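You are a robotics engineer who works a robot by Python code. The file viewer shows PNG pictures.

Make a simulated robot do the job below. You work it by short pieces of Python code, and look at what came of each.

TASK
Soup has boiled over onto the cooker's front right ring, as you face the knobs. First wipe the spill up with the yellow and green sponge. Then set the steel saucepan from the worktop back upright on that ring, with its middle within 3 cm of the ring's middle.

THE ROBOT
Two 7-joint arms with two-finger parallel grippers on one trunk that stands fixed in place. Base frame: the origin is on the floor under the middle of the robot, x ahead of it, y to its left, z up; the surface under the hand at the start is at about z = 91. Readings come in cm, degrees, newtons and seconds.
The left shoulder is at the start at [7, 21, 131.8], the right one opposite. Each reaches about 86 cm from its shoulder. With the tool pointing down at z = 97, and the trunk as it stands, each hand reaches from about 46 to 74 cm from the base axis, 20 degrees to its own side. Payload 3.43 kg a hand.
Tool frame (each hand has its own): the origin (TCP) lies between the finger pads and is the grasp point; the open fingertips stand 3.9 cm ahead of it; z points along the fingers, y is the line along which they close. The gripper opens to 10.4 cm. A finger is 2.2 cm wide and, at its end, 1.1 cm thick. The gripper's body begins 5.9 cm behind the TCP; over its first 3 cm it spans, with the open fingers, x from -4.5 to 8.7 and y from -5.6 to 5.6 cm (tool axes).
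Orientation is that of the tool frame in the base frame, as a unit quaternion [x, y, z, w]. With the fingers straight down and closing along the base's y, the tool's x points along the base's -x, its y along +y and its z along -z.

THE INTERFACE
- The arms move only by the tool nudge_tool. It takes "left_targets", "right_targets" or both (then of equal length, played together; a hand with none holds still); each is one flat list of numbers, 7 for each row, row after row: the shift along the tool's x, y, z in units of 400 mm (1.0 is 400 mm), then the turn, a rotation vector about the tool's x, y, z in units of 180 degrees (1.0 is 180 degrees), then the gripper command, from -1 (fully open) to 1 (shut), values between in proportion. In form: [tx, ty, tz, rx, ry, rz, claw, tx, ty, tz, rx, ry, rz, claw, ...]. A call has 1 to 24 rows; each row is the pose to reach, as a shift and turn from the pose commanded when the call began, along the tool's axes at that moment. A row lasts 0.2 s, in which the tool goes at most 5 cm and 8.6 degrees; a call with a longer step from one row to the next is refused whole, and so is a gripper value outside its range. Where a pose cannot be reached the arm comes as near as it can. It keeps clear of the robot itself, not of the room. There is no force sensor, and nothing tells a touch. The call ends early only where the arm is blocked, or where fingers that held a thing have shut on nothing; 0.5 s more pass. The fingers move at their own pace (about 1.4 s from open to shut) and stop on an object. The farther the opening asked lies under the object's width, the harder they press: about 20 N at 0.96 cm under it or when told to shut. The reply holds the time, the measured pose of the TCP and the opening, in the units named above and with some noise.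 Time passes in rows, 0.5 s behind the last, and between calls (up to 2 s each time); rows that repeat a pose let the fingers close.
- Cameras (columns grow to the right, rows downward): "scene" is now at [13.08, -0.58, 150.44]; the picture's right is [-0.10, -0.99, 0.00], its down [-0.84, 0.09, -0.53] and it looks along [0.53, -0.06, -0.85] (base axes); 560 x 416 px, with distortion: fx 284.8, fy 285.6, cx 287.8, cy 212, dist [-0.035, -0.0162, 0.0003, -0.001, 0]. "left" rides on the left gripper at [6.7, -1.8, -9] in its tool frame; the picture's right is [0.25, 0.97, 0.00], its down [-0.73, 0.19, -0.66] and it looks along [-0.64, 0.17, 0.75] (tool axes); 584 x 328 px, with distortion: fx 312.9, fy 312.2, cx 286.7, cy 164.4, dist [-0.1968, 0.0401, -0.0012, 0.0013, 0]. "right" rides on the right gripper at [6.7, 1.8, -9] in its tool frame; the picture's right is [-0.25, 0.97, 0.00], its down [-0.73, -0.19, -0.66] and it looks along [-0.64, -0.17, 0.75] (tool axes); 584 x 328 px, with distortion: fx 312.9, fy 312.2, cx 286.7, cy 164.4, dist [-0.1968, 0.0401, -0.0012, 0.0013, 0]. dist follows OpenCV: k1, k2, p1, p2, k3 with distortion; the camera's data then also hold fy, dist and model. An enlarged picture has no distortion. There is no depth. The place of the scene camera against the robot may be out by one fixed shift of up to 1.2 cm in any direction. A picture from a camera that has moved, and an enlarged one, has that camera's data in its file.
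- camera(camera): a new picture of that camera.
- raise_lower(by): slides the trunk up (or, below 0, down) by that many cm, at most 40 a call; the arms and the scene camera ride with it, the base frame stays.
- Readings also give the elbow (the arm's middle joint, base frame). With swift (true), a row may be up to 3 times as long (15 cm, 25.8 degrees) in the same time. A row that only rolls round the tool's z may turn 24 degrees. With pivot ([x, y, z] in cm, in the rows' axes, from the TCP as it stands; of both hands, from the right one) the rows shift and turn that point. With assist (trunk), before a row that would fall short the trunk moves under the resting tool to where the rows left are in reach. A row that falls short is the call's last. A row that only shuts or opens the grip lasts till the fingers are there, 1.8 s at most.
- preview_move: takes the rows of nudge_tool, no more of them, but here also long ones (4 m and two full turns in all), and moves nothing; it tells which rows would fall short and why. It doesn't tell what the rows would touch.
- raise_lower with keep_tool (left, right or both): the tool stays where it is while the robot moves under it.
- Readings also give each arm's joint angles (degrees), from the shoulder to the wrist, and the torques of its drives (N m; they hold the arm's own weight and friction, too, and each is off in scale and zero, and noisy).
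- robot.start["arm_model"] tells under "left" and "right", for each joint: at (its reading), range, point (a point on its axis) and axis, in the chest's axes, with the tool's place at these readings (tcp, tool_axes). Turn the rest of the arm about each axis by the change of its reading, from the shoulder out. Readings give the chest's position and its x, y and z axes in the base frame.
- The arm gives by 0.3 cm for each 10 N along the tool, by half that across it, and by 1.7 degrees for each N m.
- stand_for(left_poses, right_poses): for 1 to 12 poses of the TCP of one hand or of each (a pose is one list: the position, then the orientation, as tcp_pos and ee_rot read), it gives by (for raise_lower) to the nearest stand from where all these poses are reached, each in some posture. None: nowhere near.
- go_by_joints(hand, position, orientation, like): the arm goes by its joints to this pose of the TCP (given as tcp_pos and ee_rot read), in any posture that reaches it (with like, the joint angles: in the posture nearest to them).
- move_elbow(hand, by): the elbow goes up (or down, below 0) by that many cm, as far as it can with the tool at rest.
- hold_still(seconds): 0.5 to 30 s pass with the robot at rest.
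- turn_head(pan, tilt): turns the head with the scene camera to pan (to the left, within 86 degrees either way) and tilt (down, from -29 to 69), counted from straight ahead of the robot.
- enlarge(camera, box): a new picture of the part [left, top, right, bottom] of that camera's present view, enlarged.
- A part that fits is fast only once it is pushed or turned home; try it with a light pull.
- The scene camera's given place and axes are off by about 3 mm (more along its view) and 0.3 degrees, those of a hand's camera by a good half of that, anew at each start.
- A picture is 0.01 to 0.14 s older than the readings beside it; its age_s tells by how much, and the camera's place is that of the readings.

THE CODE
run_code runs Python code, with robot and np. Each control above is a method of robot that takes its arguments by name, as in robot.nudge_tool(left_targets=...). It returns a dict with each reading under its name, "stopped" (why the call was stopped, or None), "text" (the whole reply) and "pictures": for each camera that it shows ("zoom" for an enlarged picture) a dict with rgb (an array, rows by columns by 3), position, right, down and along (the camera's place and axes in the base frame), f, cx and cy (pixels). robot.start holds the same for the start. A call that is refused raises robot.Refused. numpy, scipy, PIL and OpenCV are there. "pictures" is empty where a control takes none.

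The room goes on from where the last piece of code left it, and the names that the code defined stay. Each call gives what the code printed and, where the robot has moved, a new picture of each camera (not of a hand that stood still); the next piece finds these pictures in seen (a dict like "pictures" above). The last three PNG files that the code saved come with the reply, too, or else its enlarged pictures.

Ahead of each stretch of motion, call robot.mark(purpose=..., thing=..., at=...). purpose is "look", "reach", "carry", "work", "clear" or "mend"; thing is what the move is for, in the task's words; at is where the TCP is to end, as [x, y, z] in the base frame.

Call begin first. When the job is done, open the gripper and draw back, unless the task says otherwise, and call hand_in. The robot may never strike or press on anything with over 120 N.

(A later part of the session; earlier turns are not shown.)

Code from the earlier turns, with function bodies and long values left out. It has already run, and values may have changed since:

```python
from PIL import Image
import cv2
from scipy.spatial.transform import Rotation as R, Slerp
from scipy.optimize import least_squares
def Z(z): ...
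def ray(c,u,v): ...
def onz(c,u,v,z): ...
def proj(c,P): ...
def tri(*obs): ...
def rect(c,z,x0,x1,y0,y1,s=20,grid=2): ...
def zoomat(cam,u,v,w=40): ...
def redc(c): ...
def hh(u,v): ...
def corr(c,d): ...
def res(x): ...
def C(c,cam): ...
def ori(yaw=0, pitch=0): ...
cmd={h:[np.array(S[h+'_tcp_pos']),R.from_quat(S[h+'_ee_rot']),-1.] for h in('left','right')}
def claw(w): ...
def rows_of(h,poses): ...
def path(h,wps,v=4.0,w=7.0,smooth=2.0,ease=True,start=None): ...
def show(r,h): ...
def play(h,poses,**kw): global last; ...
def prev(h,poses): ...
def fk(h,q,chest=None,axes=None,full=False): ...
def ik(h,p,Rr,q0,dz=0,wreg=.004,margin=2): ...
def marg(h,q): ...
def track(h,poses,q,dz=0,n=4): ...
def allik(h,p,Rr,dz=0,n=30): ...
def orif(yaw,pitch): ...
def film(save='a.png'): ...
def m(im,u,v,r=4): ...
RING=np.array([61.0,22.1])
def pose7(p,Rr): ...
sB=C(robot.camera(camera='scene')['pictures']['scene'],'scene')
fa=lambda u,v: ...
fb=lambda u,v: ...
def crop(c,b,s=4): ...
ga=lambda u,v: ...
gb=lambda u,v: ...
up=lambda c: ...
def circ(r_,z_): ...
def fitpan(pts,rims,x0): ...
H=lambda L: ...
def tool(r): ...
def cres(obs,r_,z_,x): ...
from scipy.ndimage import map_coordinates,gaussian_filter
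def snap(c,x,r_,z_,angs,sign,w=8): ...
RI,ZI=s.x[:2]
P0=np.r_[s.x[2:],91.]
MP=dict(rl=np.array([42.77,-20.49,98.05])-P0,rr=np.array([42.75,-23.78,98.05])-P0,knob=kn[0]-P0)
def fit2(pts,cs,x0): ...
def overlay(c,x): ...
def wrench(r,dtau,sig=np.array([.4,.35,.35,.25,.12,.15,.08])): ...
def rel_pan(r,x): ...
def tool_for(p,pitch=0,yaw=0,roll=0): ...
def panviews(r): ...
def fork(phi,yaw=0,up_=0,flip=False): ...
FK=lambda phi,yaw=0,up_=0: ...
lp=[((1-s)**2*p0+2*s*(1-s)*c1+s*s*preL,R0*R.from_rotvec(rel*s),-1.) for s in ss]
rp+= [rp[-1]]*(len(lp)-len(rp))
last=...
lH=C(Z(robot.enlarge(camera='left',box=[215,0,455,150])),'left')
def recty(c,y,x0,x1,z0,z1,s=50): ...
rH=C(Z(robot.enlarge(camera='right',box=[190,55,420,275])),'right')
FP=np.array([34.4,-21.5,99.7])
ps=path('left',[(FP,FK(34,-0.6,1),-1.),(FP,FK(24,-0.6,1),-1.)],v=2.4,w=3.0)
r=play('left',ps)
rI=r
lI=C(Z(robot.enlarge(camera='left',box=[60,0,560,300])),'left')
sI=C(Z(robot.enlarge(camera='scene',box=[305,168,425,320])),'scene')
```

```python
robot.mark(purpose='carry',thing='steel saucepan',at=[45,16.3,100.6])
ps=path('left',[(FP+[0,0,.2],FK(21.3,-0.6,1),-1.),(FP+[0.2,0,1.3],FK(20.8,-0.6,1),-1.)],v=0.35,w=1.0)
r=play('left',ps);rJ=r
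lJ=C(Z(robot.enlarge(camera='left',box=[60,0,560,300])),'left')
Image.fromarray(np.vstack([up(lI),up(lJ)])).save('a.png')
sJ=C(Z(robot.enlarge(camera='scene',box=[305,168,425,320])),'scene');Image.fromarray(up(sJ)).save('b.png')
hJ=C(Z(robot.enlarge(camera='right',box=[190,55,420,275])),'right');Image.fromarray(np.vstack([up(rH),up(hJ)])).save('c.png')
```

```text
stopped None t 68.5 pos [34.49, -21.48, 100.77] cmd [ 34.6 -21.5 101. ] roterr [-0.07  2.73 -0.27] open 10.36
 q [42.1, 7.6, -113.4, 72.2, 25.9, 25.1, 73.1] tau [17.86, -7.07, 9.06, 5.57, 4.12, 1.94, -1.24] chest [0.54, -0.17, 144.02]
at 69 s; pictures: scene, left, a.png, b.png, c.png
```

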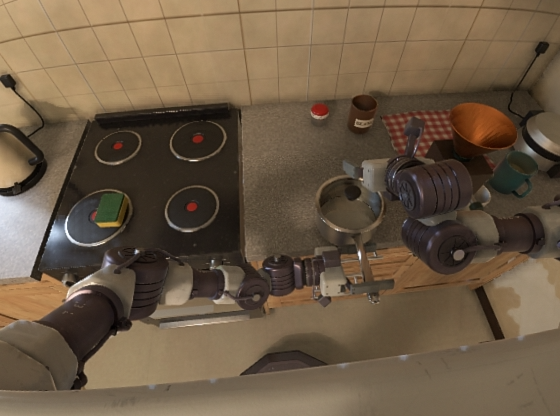

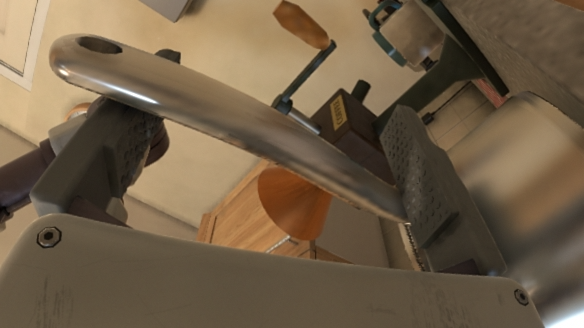

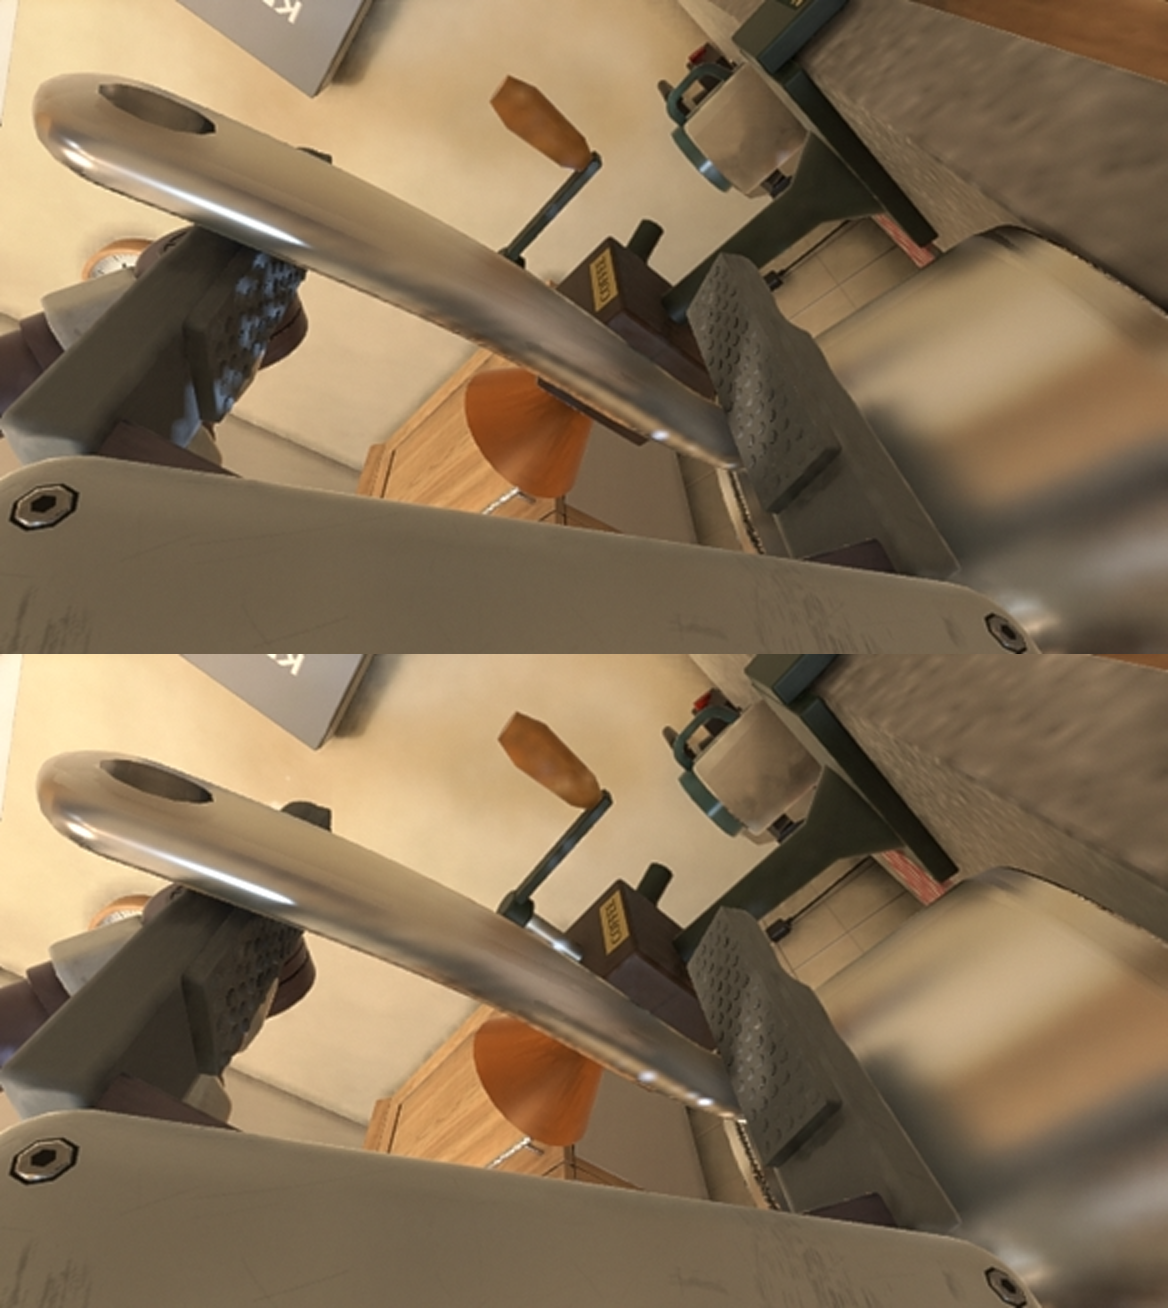

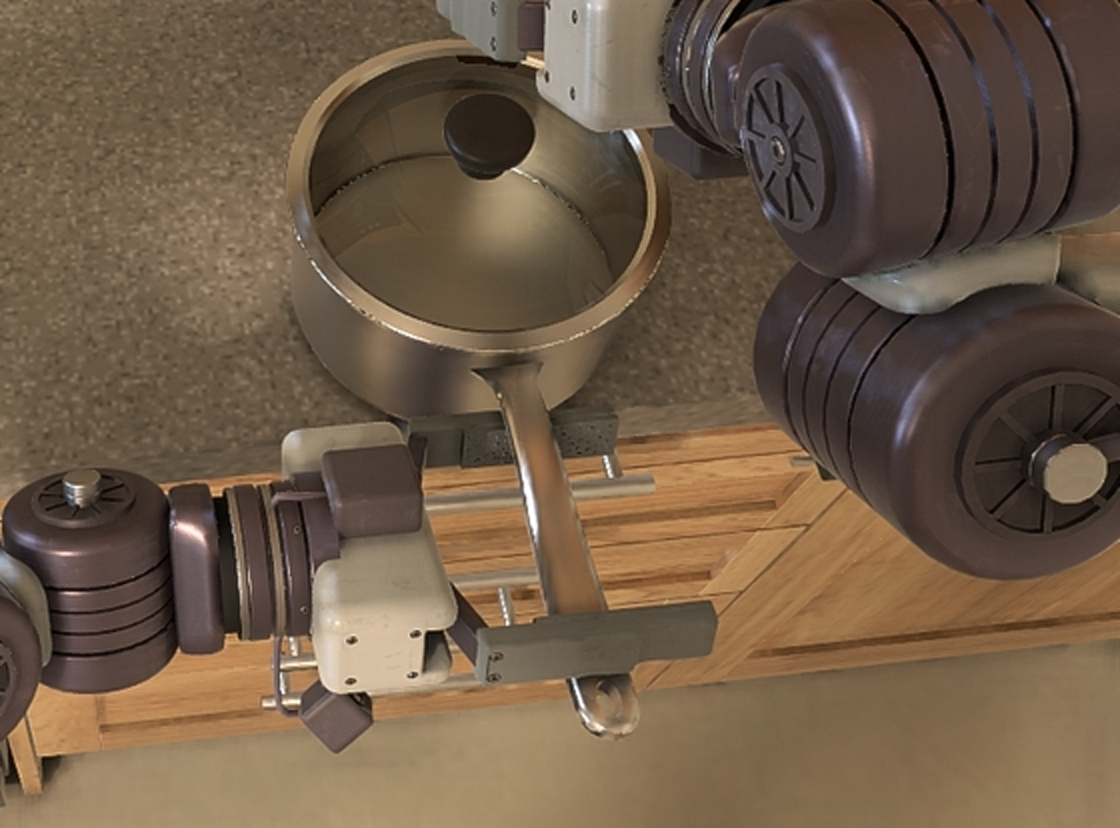

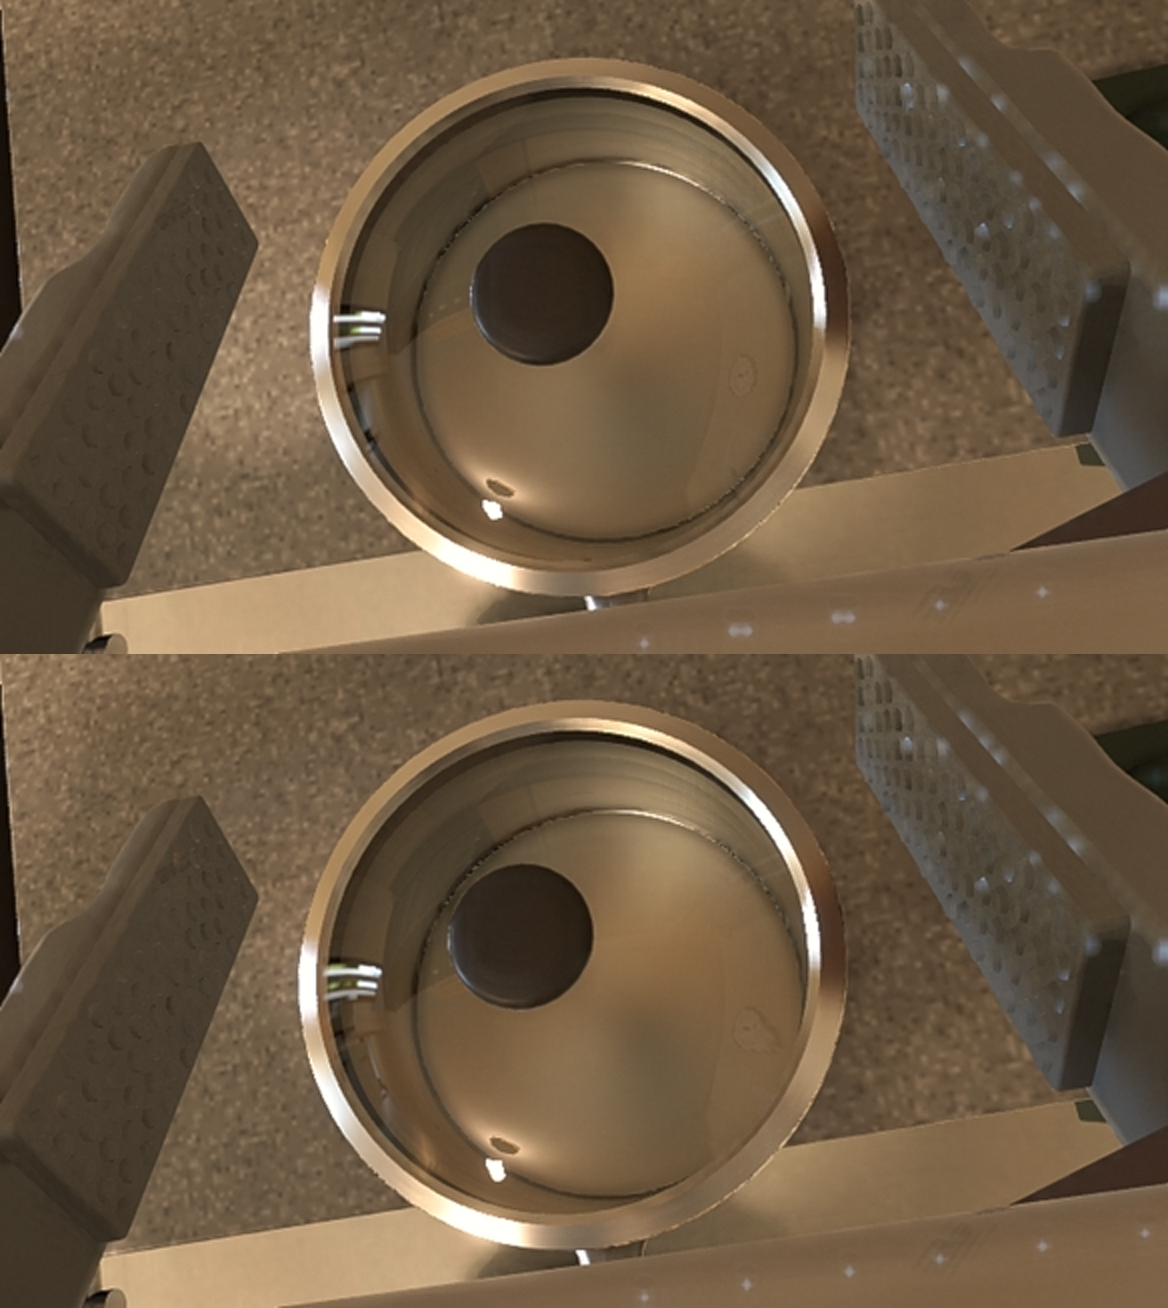

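```python
def knobc(c,u,v,rad=60):
    g=gaussian_filter(c['rgb'].astype(float).mean(2),.8);P=[]
    for a in np.linspace(0,2*np.pi,48,endpoint=False):
        s=np.arange(rad*.85,rad*1.15,.2);Q=np.array([u,v])+s[:,None]*[np.cos(a),np.sin(a)]
        P.append(Q[np.argmax(np.gradient(map_coordinates(g,[Q[:,1],Q[:,0]],order=1)))])
    return cv2.fitEllipse(np.array(P,np.float32))[0]
k0=knobc(rH,*hh(541,294),36);k1=knobc(hJ,*hh(520,936-654),36.5);print(k0,k1)
MP['hole']=np.array([27.6,-21.88,100.9])-P0
xI=fit2([('rl',sI,*hh(467,379)),('rr',sI,*hh(539,374)),('knob',sI,*hh(498,141)),('hole',sI,*hh(594,696)),('knob',rH,*k0)],[(sI,None,6),(rH,None,6)],np.r_[51.4,-21.4,91,0,0,-.6]);print(xI);xI=xI[0]
xJ=fit2([('rl',sJ,*hh(471,370)),('rr',sJ,*hh(544,363)),('knob',sJ,*hh(491,129)),('hole',sJ,*hh(601,685)),('knob',hJ,*k1)],[(sJ,None,6),(hJ,None,6)],np.r_[51.4,-21.7,91.8,-3,1,-.6]);print(xJ);xJ=xJ[0]
def low(x):
    B=x[:3]+R.from_euler('xyz',x[3:],degrees=True).apply(circ(7.8,0));return B[B[:,2].argmin()]
print(low(xJ-xI+np.r_[51.4,-21.4,91,0,0,0]))
t,Rt,pts,axs=fk('left',rJ['left_joint angles'],rJ['chest position'],full=True)
co=np.cross(axs,(np.array([49.6,-21.4,97.7])-pts)/100)[:,2];d=np.array(rJ['left_joint torques'])-rI['left_joint torques'];print(co.round(3),d,d/co)
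Image.fromarray(overlay(sJ,xJ)).save('a.png')
```

```text
(271.1025390625, 146.61708068847656) (260.6924133300781, 140.67059326171875)
(array([ 51.18, -21.21,  91.2 ,   0.37,  -0.06,  -1.09]), np.float64(0.05535796176376184), np.float64(0.2419427882751899))
(array([ 51.54, -21.35,  91.95,  -1.62,  -0.26,   0.04]), np.float64(0.0864347769543059), np.float64(0.2554134979068037))
[ 50.87 -13.8   91.48]
[ 0.43 -0.31  0.34  0.24  0.26  0.13 -0.15] [ 4.21 -2.65  3.65  1.41  2.31  1.19 -1.21] [ 9.89  8.5  10.88  5.94  8.98  9.25  7.87]
at 69 s; pictures: a.png
```

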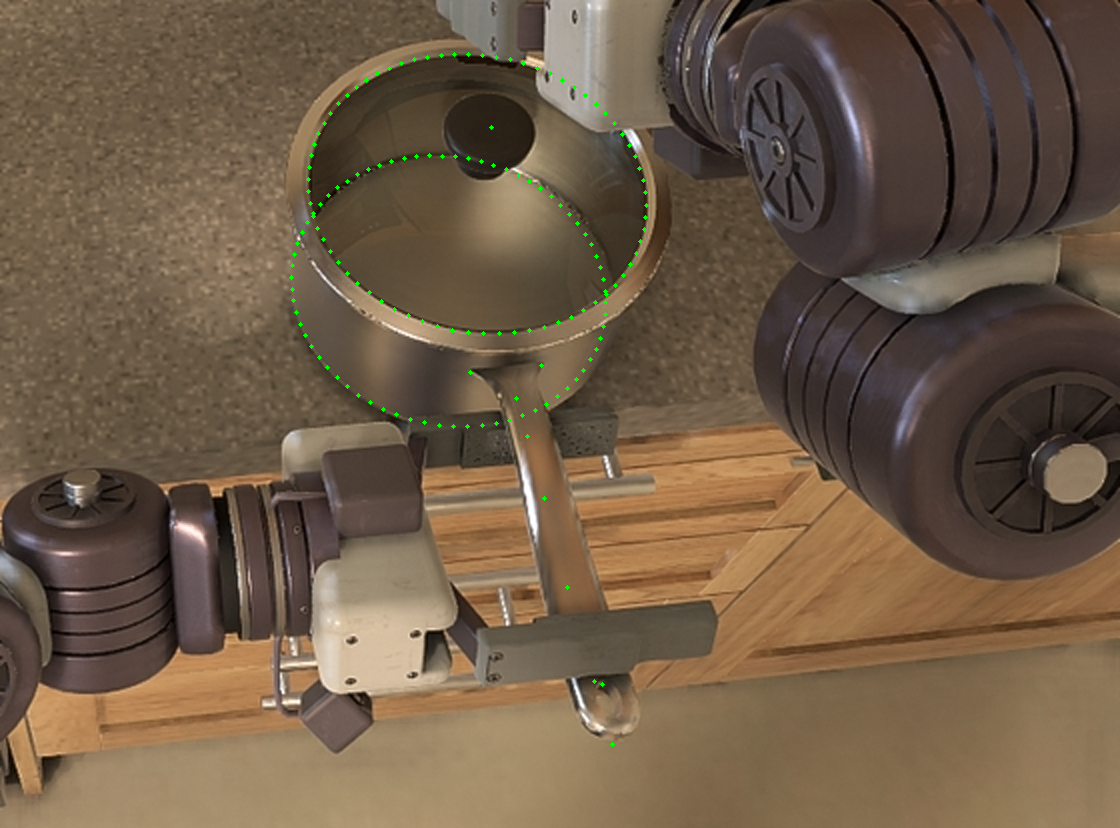

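```python
YW=30;dv=np.array([np.cos(np.radians(YW)),np.sin(np.radians(YW))])
END=np.r_[RING-17.0*dv,100.6];print(END)
robot.mark(purpose='carry',thing='steel saucepan',at=END.tolist())
ps=path('left',[([35.2,-20.3,102.4],FK(20.2,0,0.5),-1.,.7),([39.5,-8.5,102.9],FK(20.2,10,0.3),-1.)],v=1.5,w=1.6,smooth=3.5)
print(len(ps))
r=prev('left',ps)
if r['every row is in reach']:
    r=play('left',ps);rK=r
    lK=C(Z(robot.enlarge(camera='left',box=[60,0,560,300])),'left')
    Image.fromarray(np.vstack([up(lJ),up(lK)])).save('a.png')
```

```text
[ 46.28  13.6  100.6 ]
15
every row is in reach
at 69 s; pictures: scene
```

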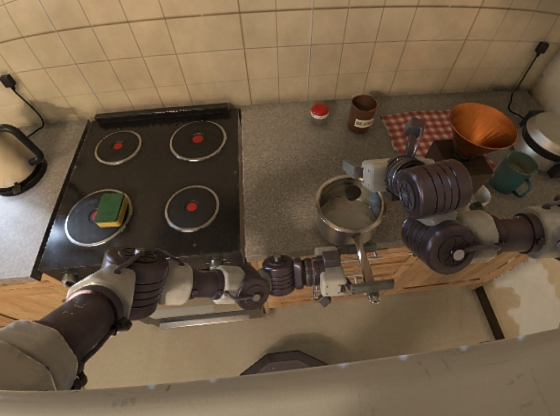

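```python
r=play('left',ps);rK=r
lK=C(Z(robot.enlarge(camera='left',box=[60,0,560,300])),'left')
Image.fromarray(np.vstack([up(lJ),up(lK)])).save('a.png')
def toolL(r): return np.array(r['left_tcp_pos']),R.from_quat(r['left_ee_rot'])
tp,tR=toolL(rJ);RELL=(tR.inv().apply(xJ[:3]-tp),tR.inv()*R.from_euler('xyz',xJ[3:],degrees=True))
def predL(r):
    tp,tR=toolL(r);x=np.r_[tp+tR.apply(RELL[0]),(tR*RELL[1]).as_euler('xyz',degrees=True)]
    c=C(robot.camera(camera='scene')['pictures']['scene'],'scene');u,v=proj(c,x[:3]+[0,0,8])[0]
    s_=C(Z(robot.enlarge(camera='scene',box=[int(u-55),int(v-40),int(u+60),int(v+105)])),'scene')
    Image.fromarray(overlay(s_,x)).save('b.png');print(x);return x,s_
xK,sK=predL(r)
```

```text
stopped None t 72.0 pos [39.58, -8.5, 102.6] cmd [ 39.5  -8.5 102.9] roterr [-0.51  2.72 -0.11] open 10.36
 q [44.2, 26.6, -111.9, 86.9, 30.3, 22.4, 71.6] tau [17.38, -0.78, 8.7, 6.61, 4.27, 1.99, -1.3] chest [0.7, -0.12, 143.83]
[56.38 -5.06 93.96 -0.85 -0.84 10.77]
at 72 s; pictures: scene, left, a.png, b.png
```

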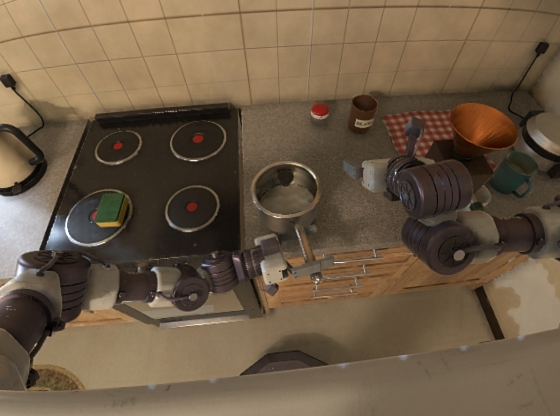

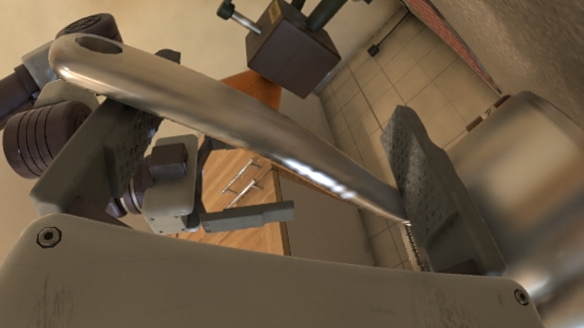

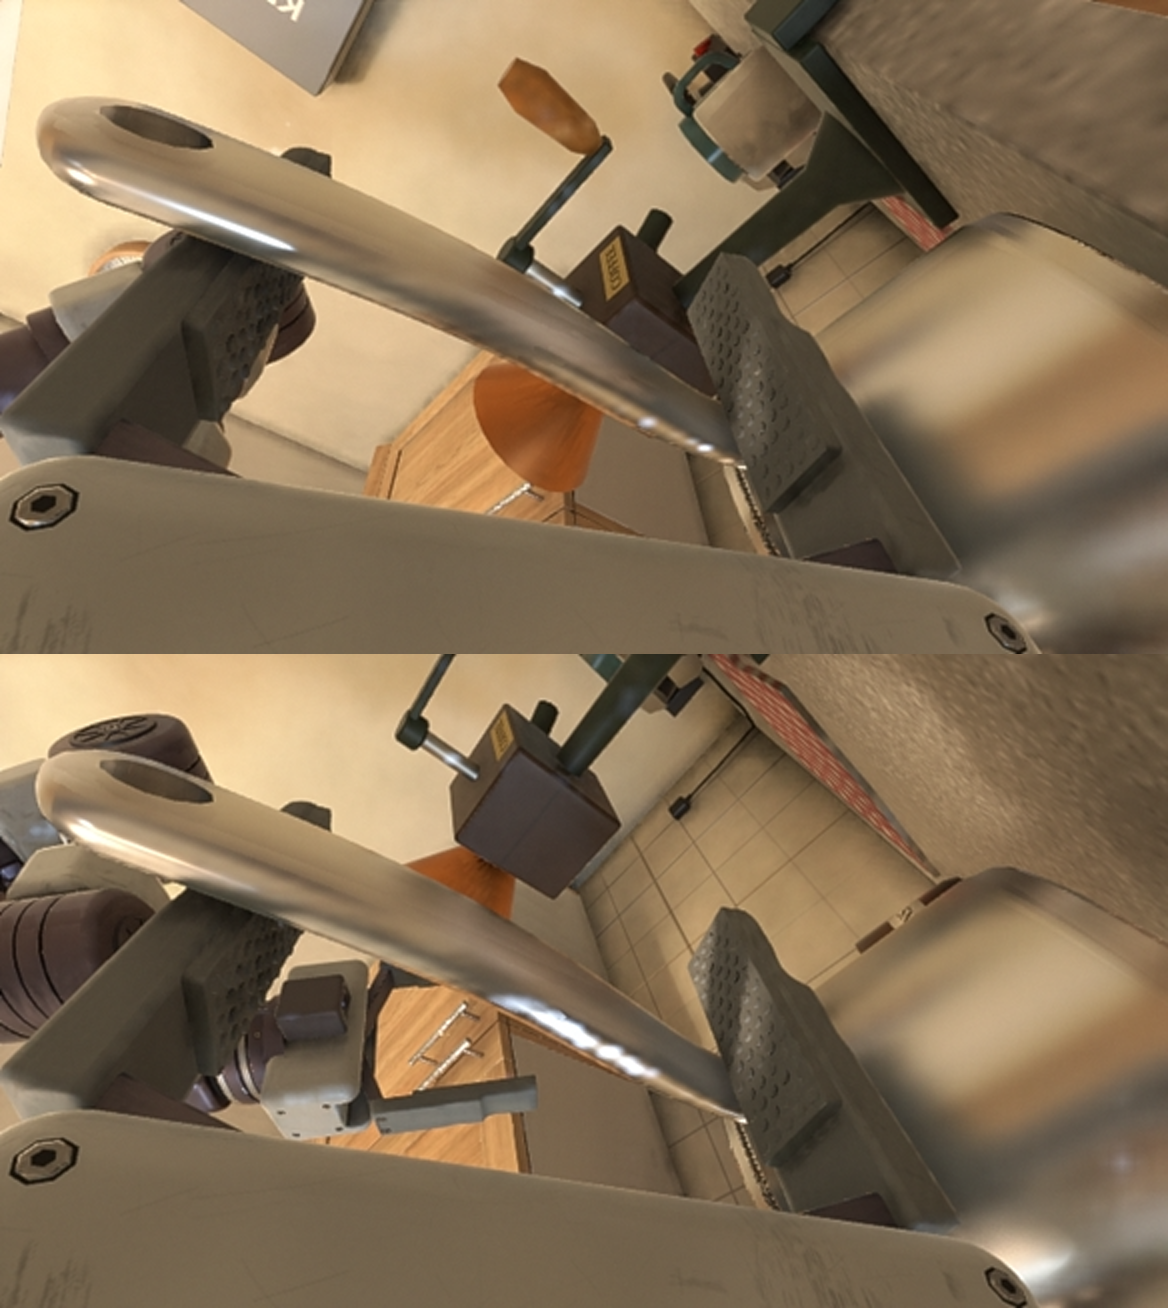

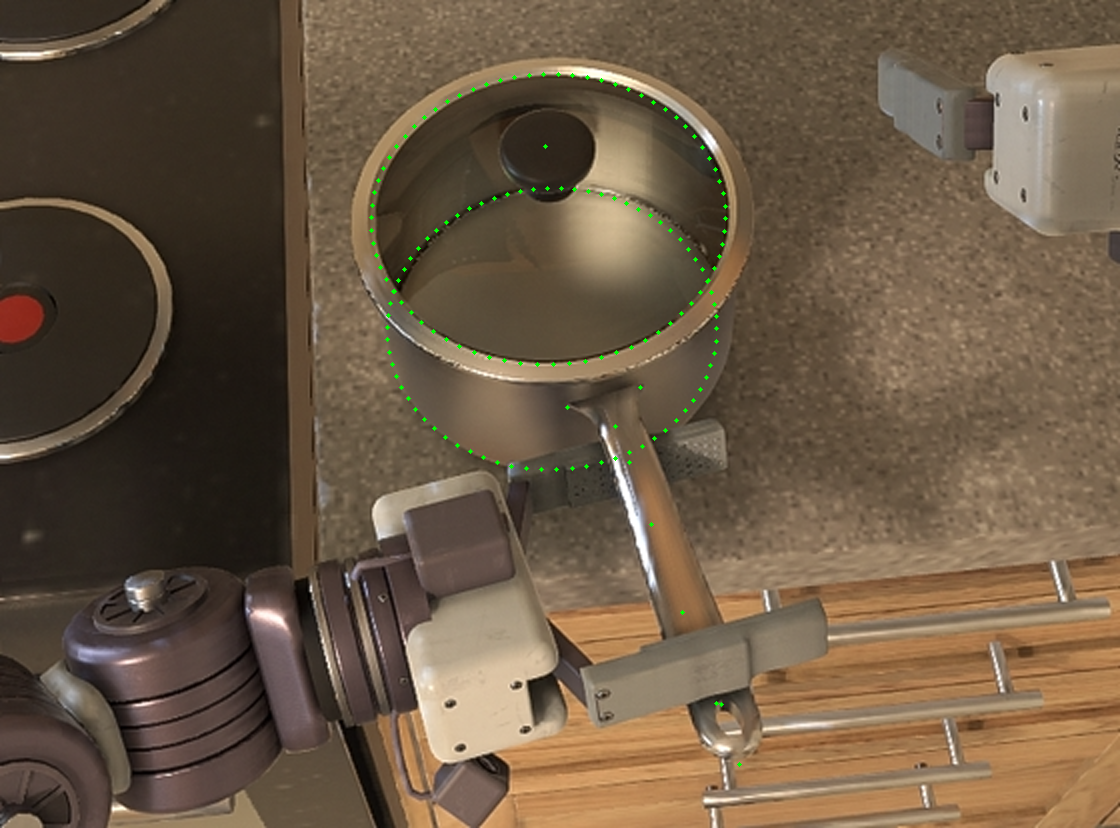

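```python
END=np.array([46.36,13.26,100.6])
robot.mark(purpose='carry',thing='steel saucepan',at=END.tolist())
ps=path('left',[(END+[0,0,2.0],FK(20.6,YW,0.2),-1.),(END+[0,0,1.1],FK(20.8,YW,0.2),-1.,.45)],v=1.6,w=1.8,smooth=3.5)
print(len(ps))
r=prev('left',ps)
if 'every row is in reach' in r['text']:
    r=play('left',ps)
    xL,sL=predL(r)
```

```text
20
every row is in reach
stopped None t 76.2 pos [46.41, 13.56, 101.42] cmd [ 46.36  13.26 101.7 ] roterr [-1.4   2.34 -0.2 ] open 10.36
 q [36.7, 46.4, -103.3, 81.7, 42.7, 31.7, 82.1] tau [16.66, 5.56, 8.82, 3.62, 4.78, 1.43, -1.35] chest [0.54, 0.09, 143.91]
[60.95 22.48 92.61 -0.76 -0.28 30.67]
at 76 s; pictures: scene, left, b.png
```

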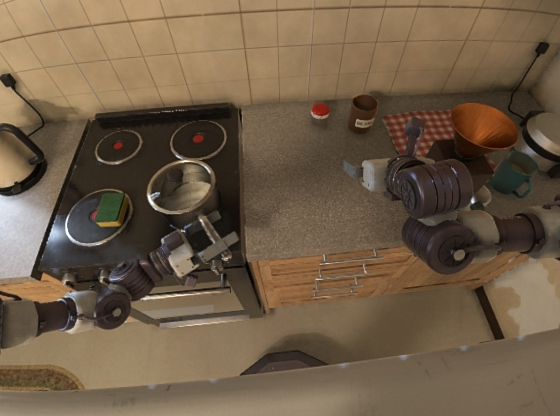

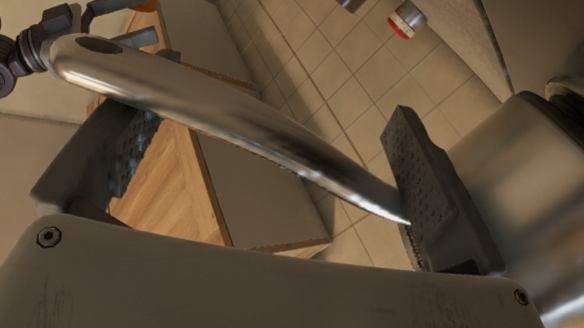

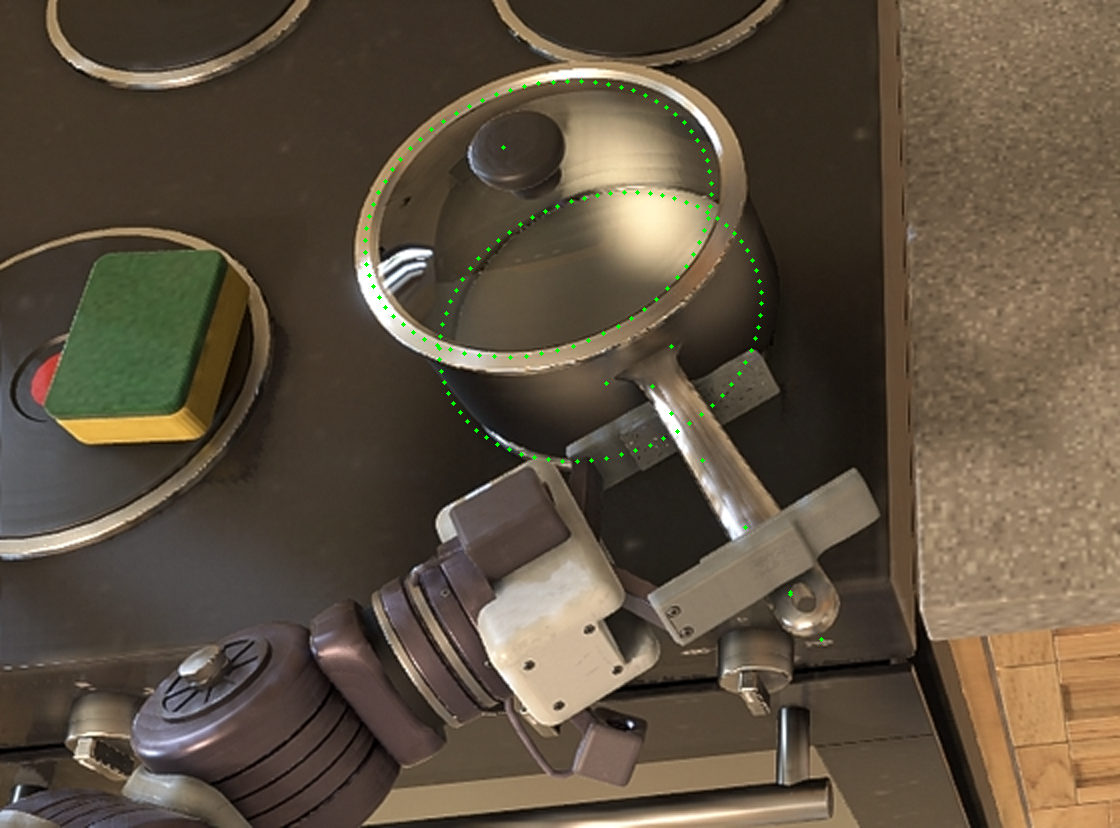

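```python
ps=path('left',[(END+[0,0,.25],FK(21.3,YW,0.4),-1.),(END,FK(24.5,YW,0.5),-1.),(END,FK(27,YW,0.5),-1.)],v=0.3,w=1.4)
r=play('left',ps)
sM=C(Z(robot.enlarge(camera='scene',box=[130,150,245,295])),'scene');Image.fromarray(overlay(sM,np.r_[RING,91.9,0,0,30])).save('b.png')
```

```text
stopped None t 78.1 pos [46.4, 13.29, 100.44] cmd [ 46.36  13.26 100.6 ] roterr [-0.06  0.16 -0.33] open 10.31
 q [35.7, 44.7, -103.3, 78.2, 44.3, 33.0, 87.0] tau [11.5, 6.37, 5.0, 2.06, 1.98, 0.6, -0.08] chest [0.4, -0.0, 143.78]
at 78 s; pictures: scene, left, b.png
```

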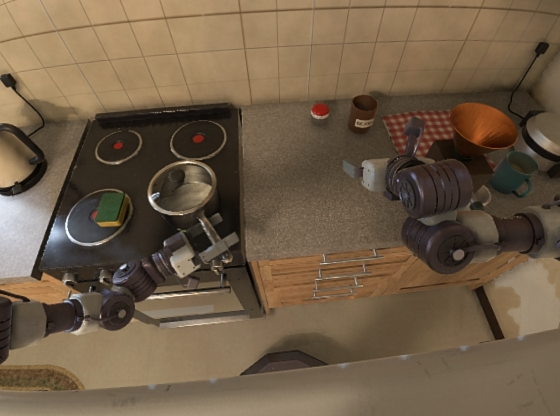

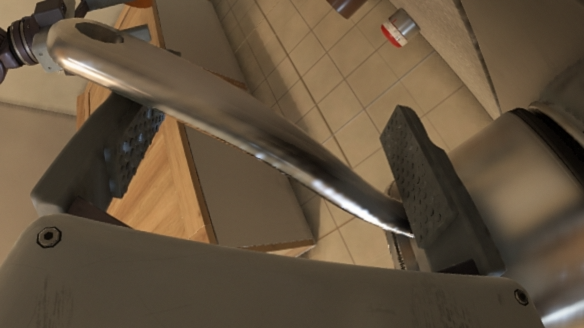

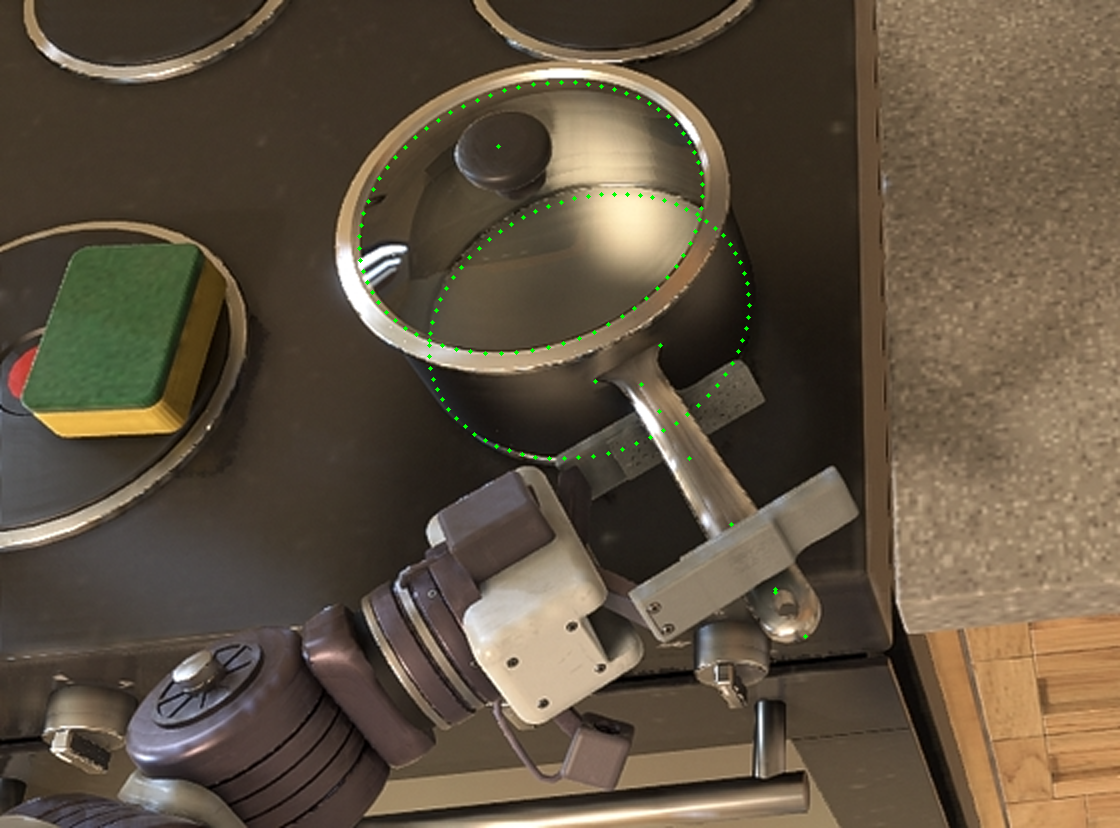

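```python
back=np.array([-.5,.866,0]);OUT=np.array([36,29,107.])
robot.mark(purpose='clear',thing='steel saucepan',at=OUT.tolist())
ps=path('left',[(END+2*back,FK(32,YW),-1.,1.2),(END+9*back,FK(34,YW),-1.,2.2),(OUT,FK(34,YW),-1.)],v=3)
r=prev('left',ps)
if 'every row is in reach' in r['text']:
    r=play('left',ps)
    sN=C(Z(robot.enlarge(camera='scene',box=[130,150,245,295])),'scene');Image.fromarray(overlay(sN,np.r_[RING,91.9,0,0,30])).save('b.png')
    ob=[(sN,snap(sN,np.r_[RING,91.9,0,0,30],RI,ZI,np.arange(100,250,5),1))]
    print(least_squares(lambda p:cres(ob,RI,ZI,np.r_[p,91.9,0,0,30]),RING,loss='soft_l1',f_scale=.1).x)
    sZ=robot.camera(camera='scene')['pictures']['scene']
    Image.fromarray(np.vstack([crop(sB,[0,70,560,330],2),crop(sZ,[0,70,560,330],2)])).save('a.png')
    hN=C(Z(robot.enlarge(camera='right',box=[0,60,160,260])),'right');Image.fromarray(overlay(hN,np.r_[RING,91.9,0,0,30])).save('c.png')
```

```text
every row is in reach
stopped None t 81.3 pos [36.1, 29.15, 106.73] cmd [ 36.  29. 107.] roterr [-0.39 -0.01  0.07] open 10.31
 q [27.3, 70.0, -101.9, 90.9, 52.6, 47.0, 96.8] tau [6.75, 11.49, 3.88, 1.98, 1.89, 0.42, -0.05] chest [0.39, 0.19, 144.09]
[61.01 22.01]
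at 81 s; pictures: scene, left, b.png, a.png, c.png
```

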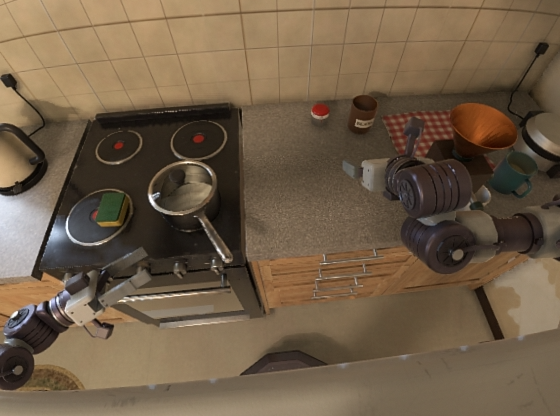

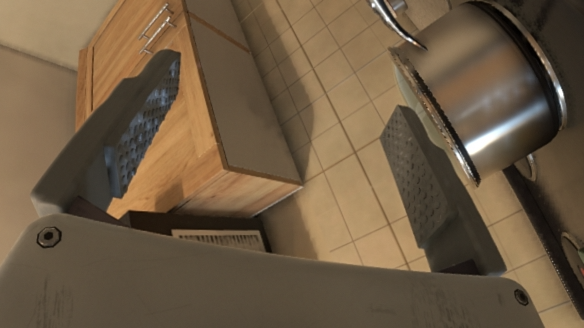

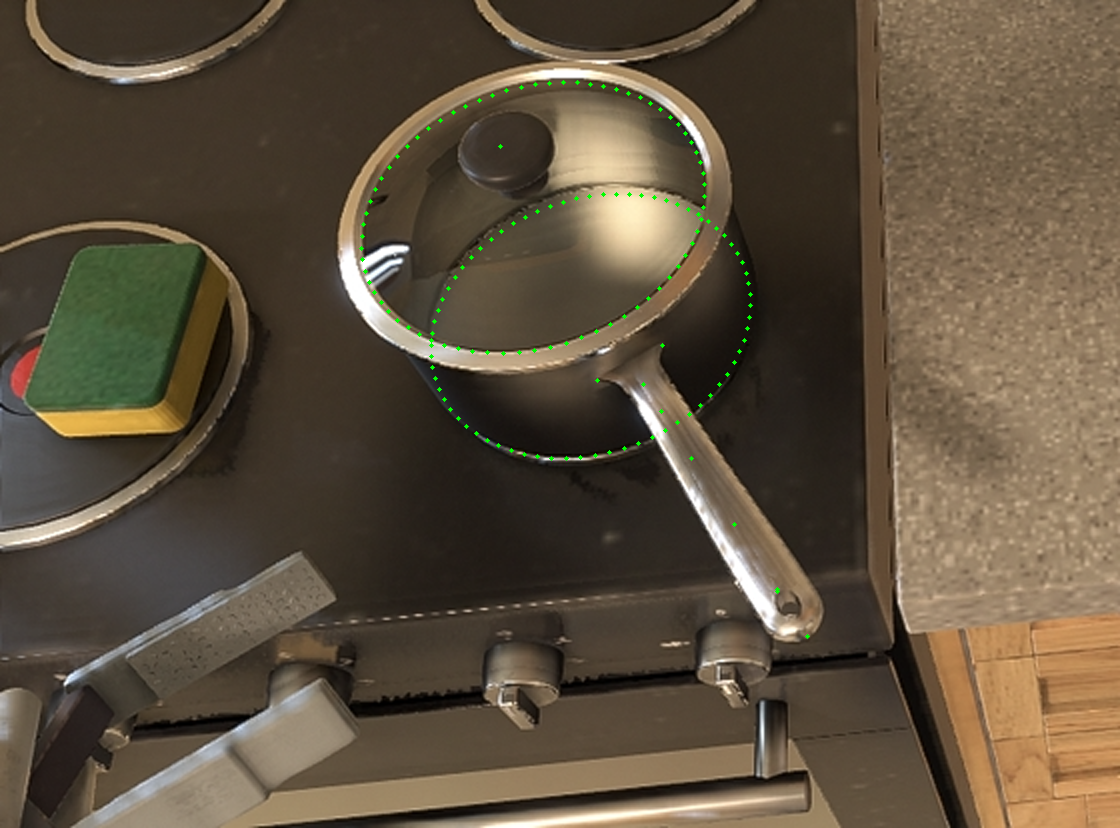

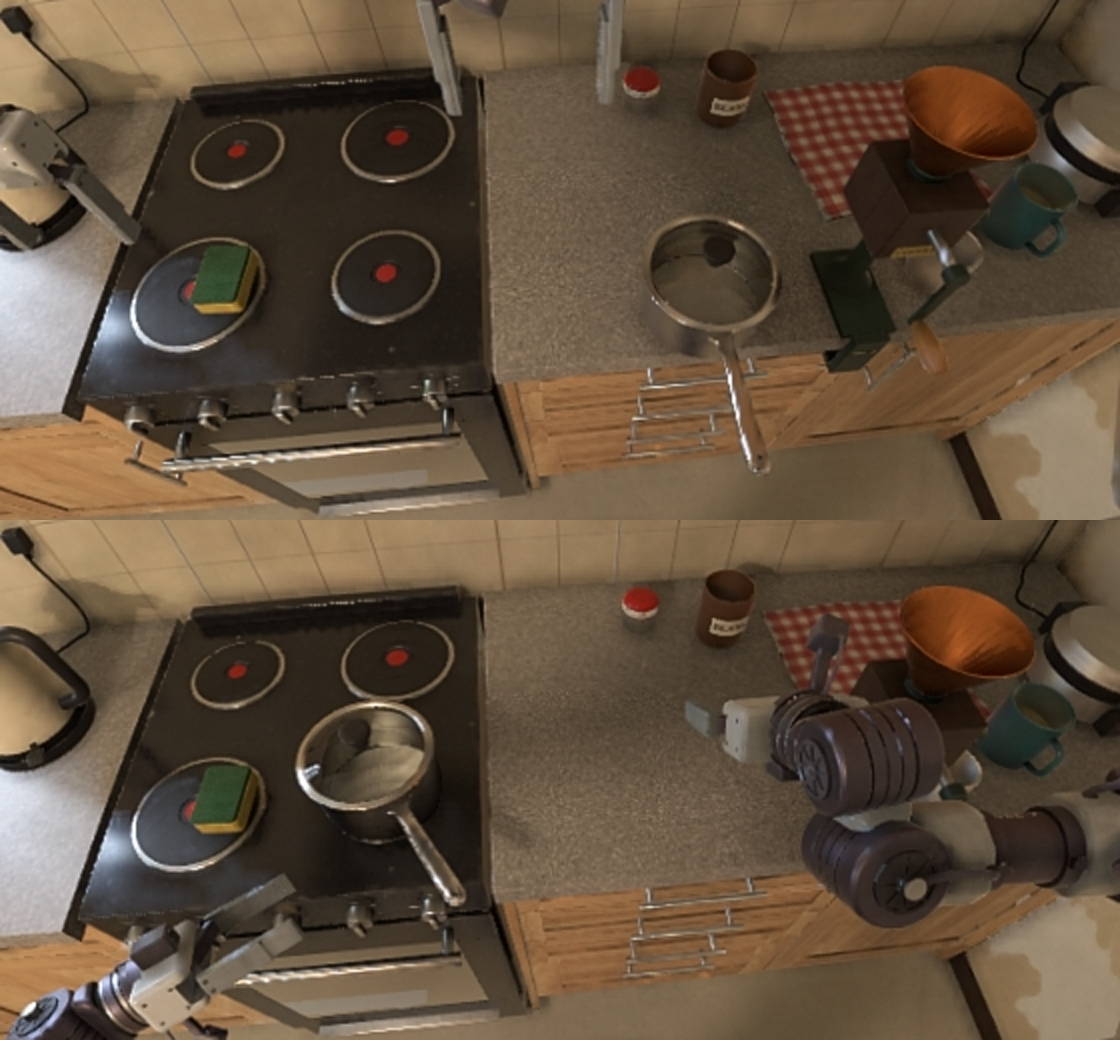

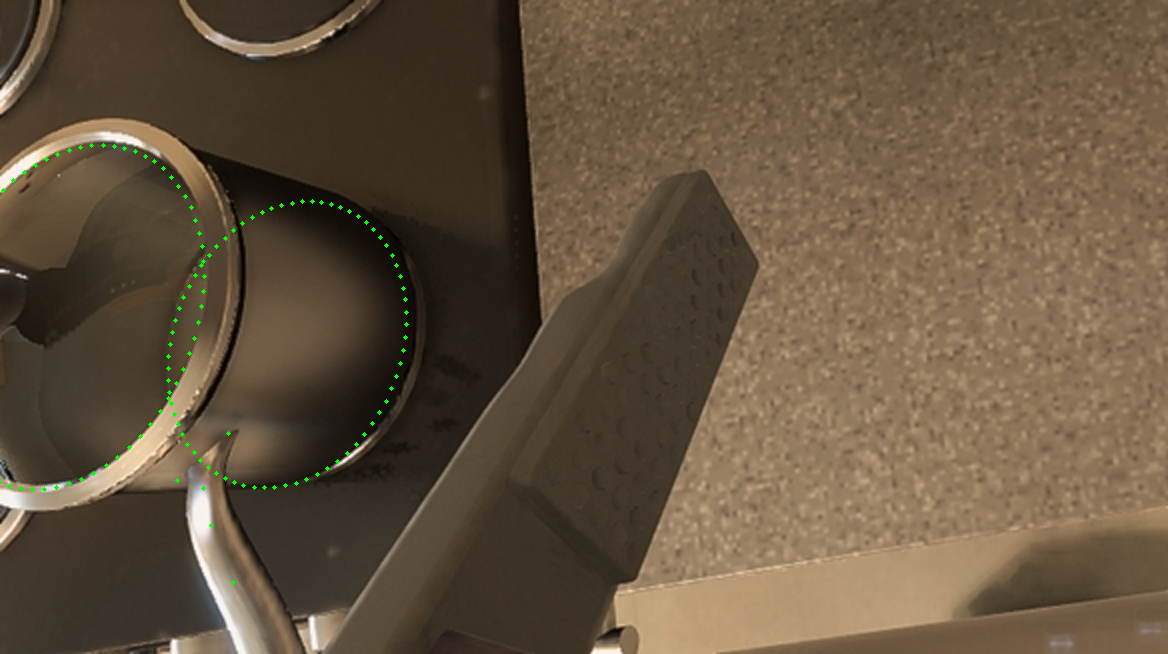

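Request:
hand_in()

```text
Handed in.
```

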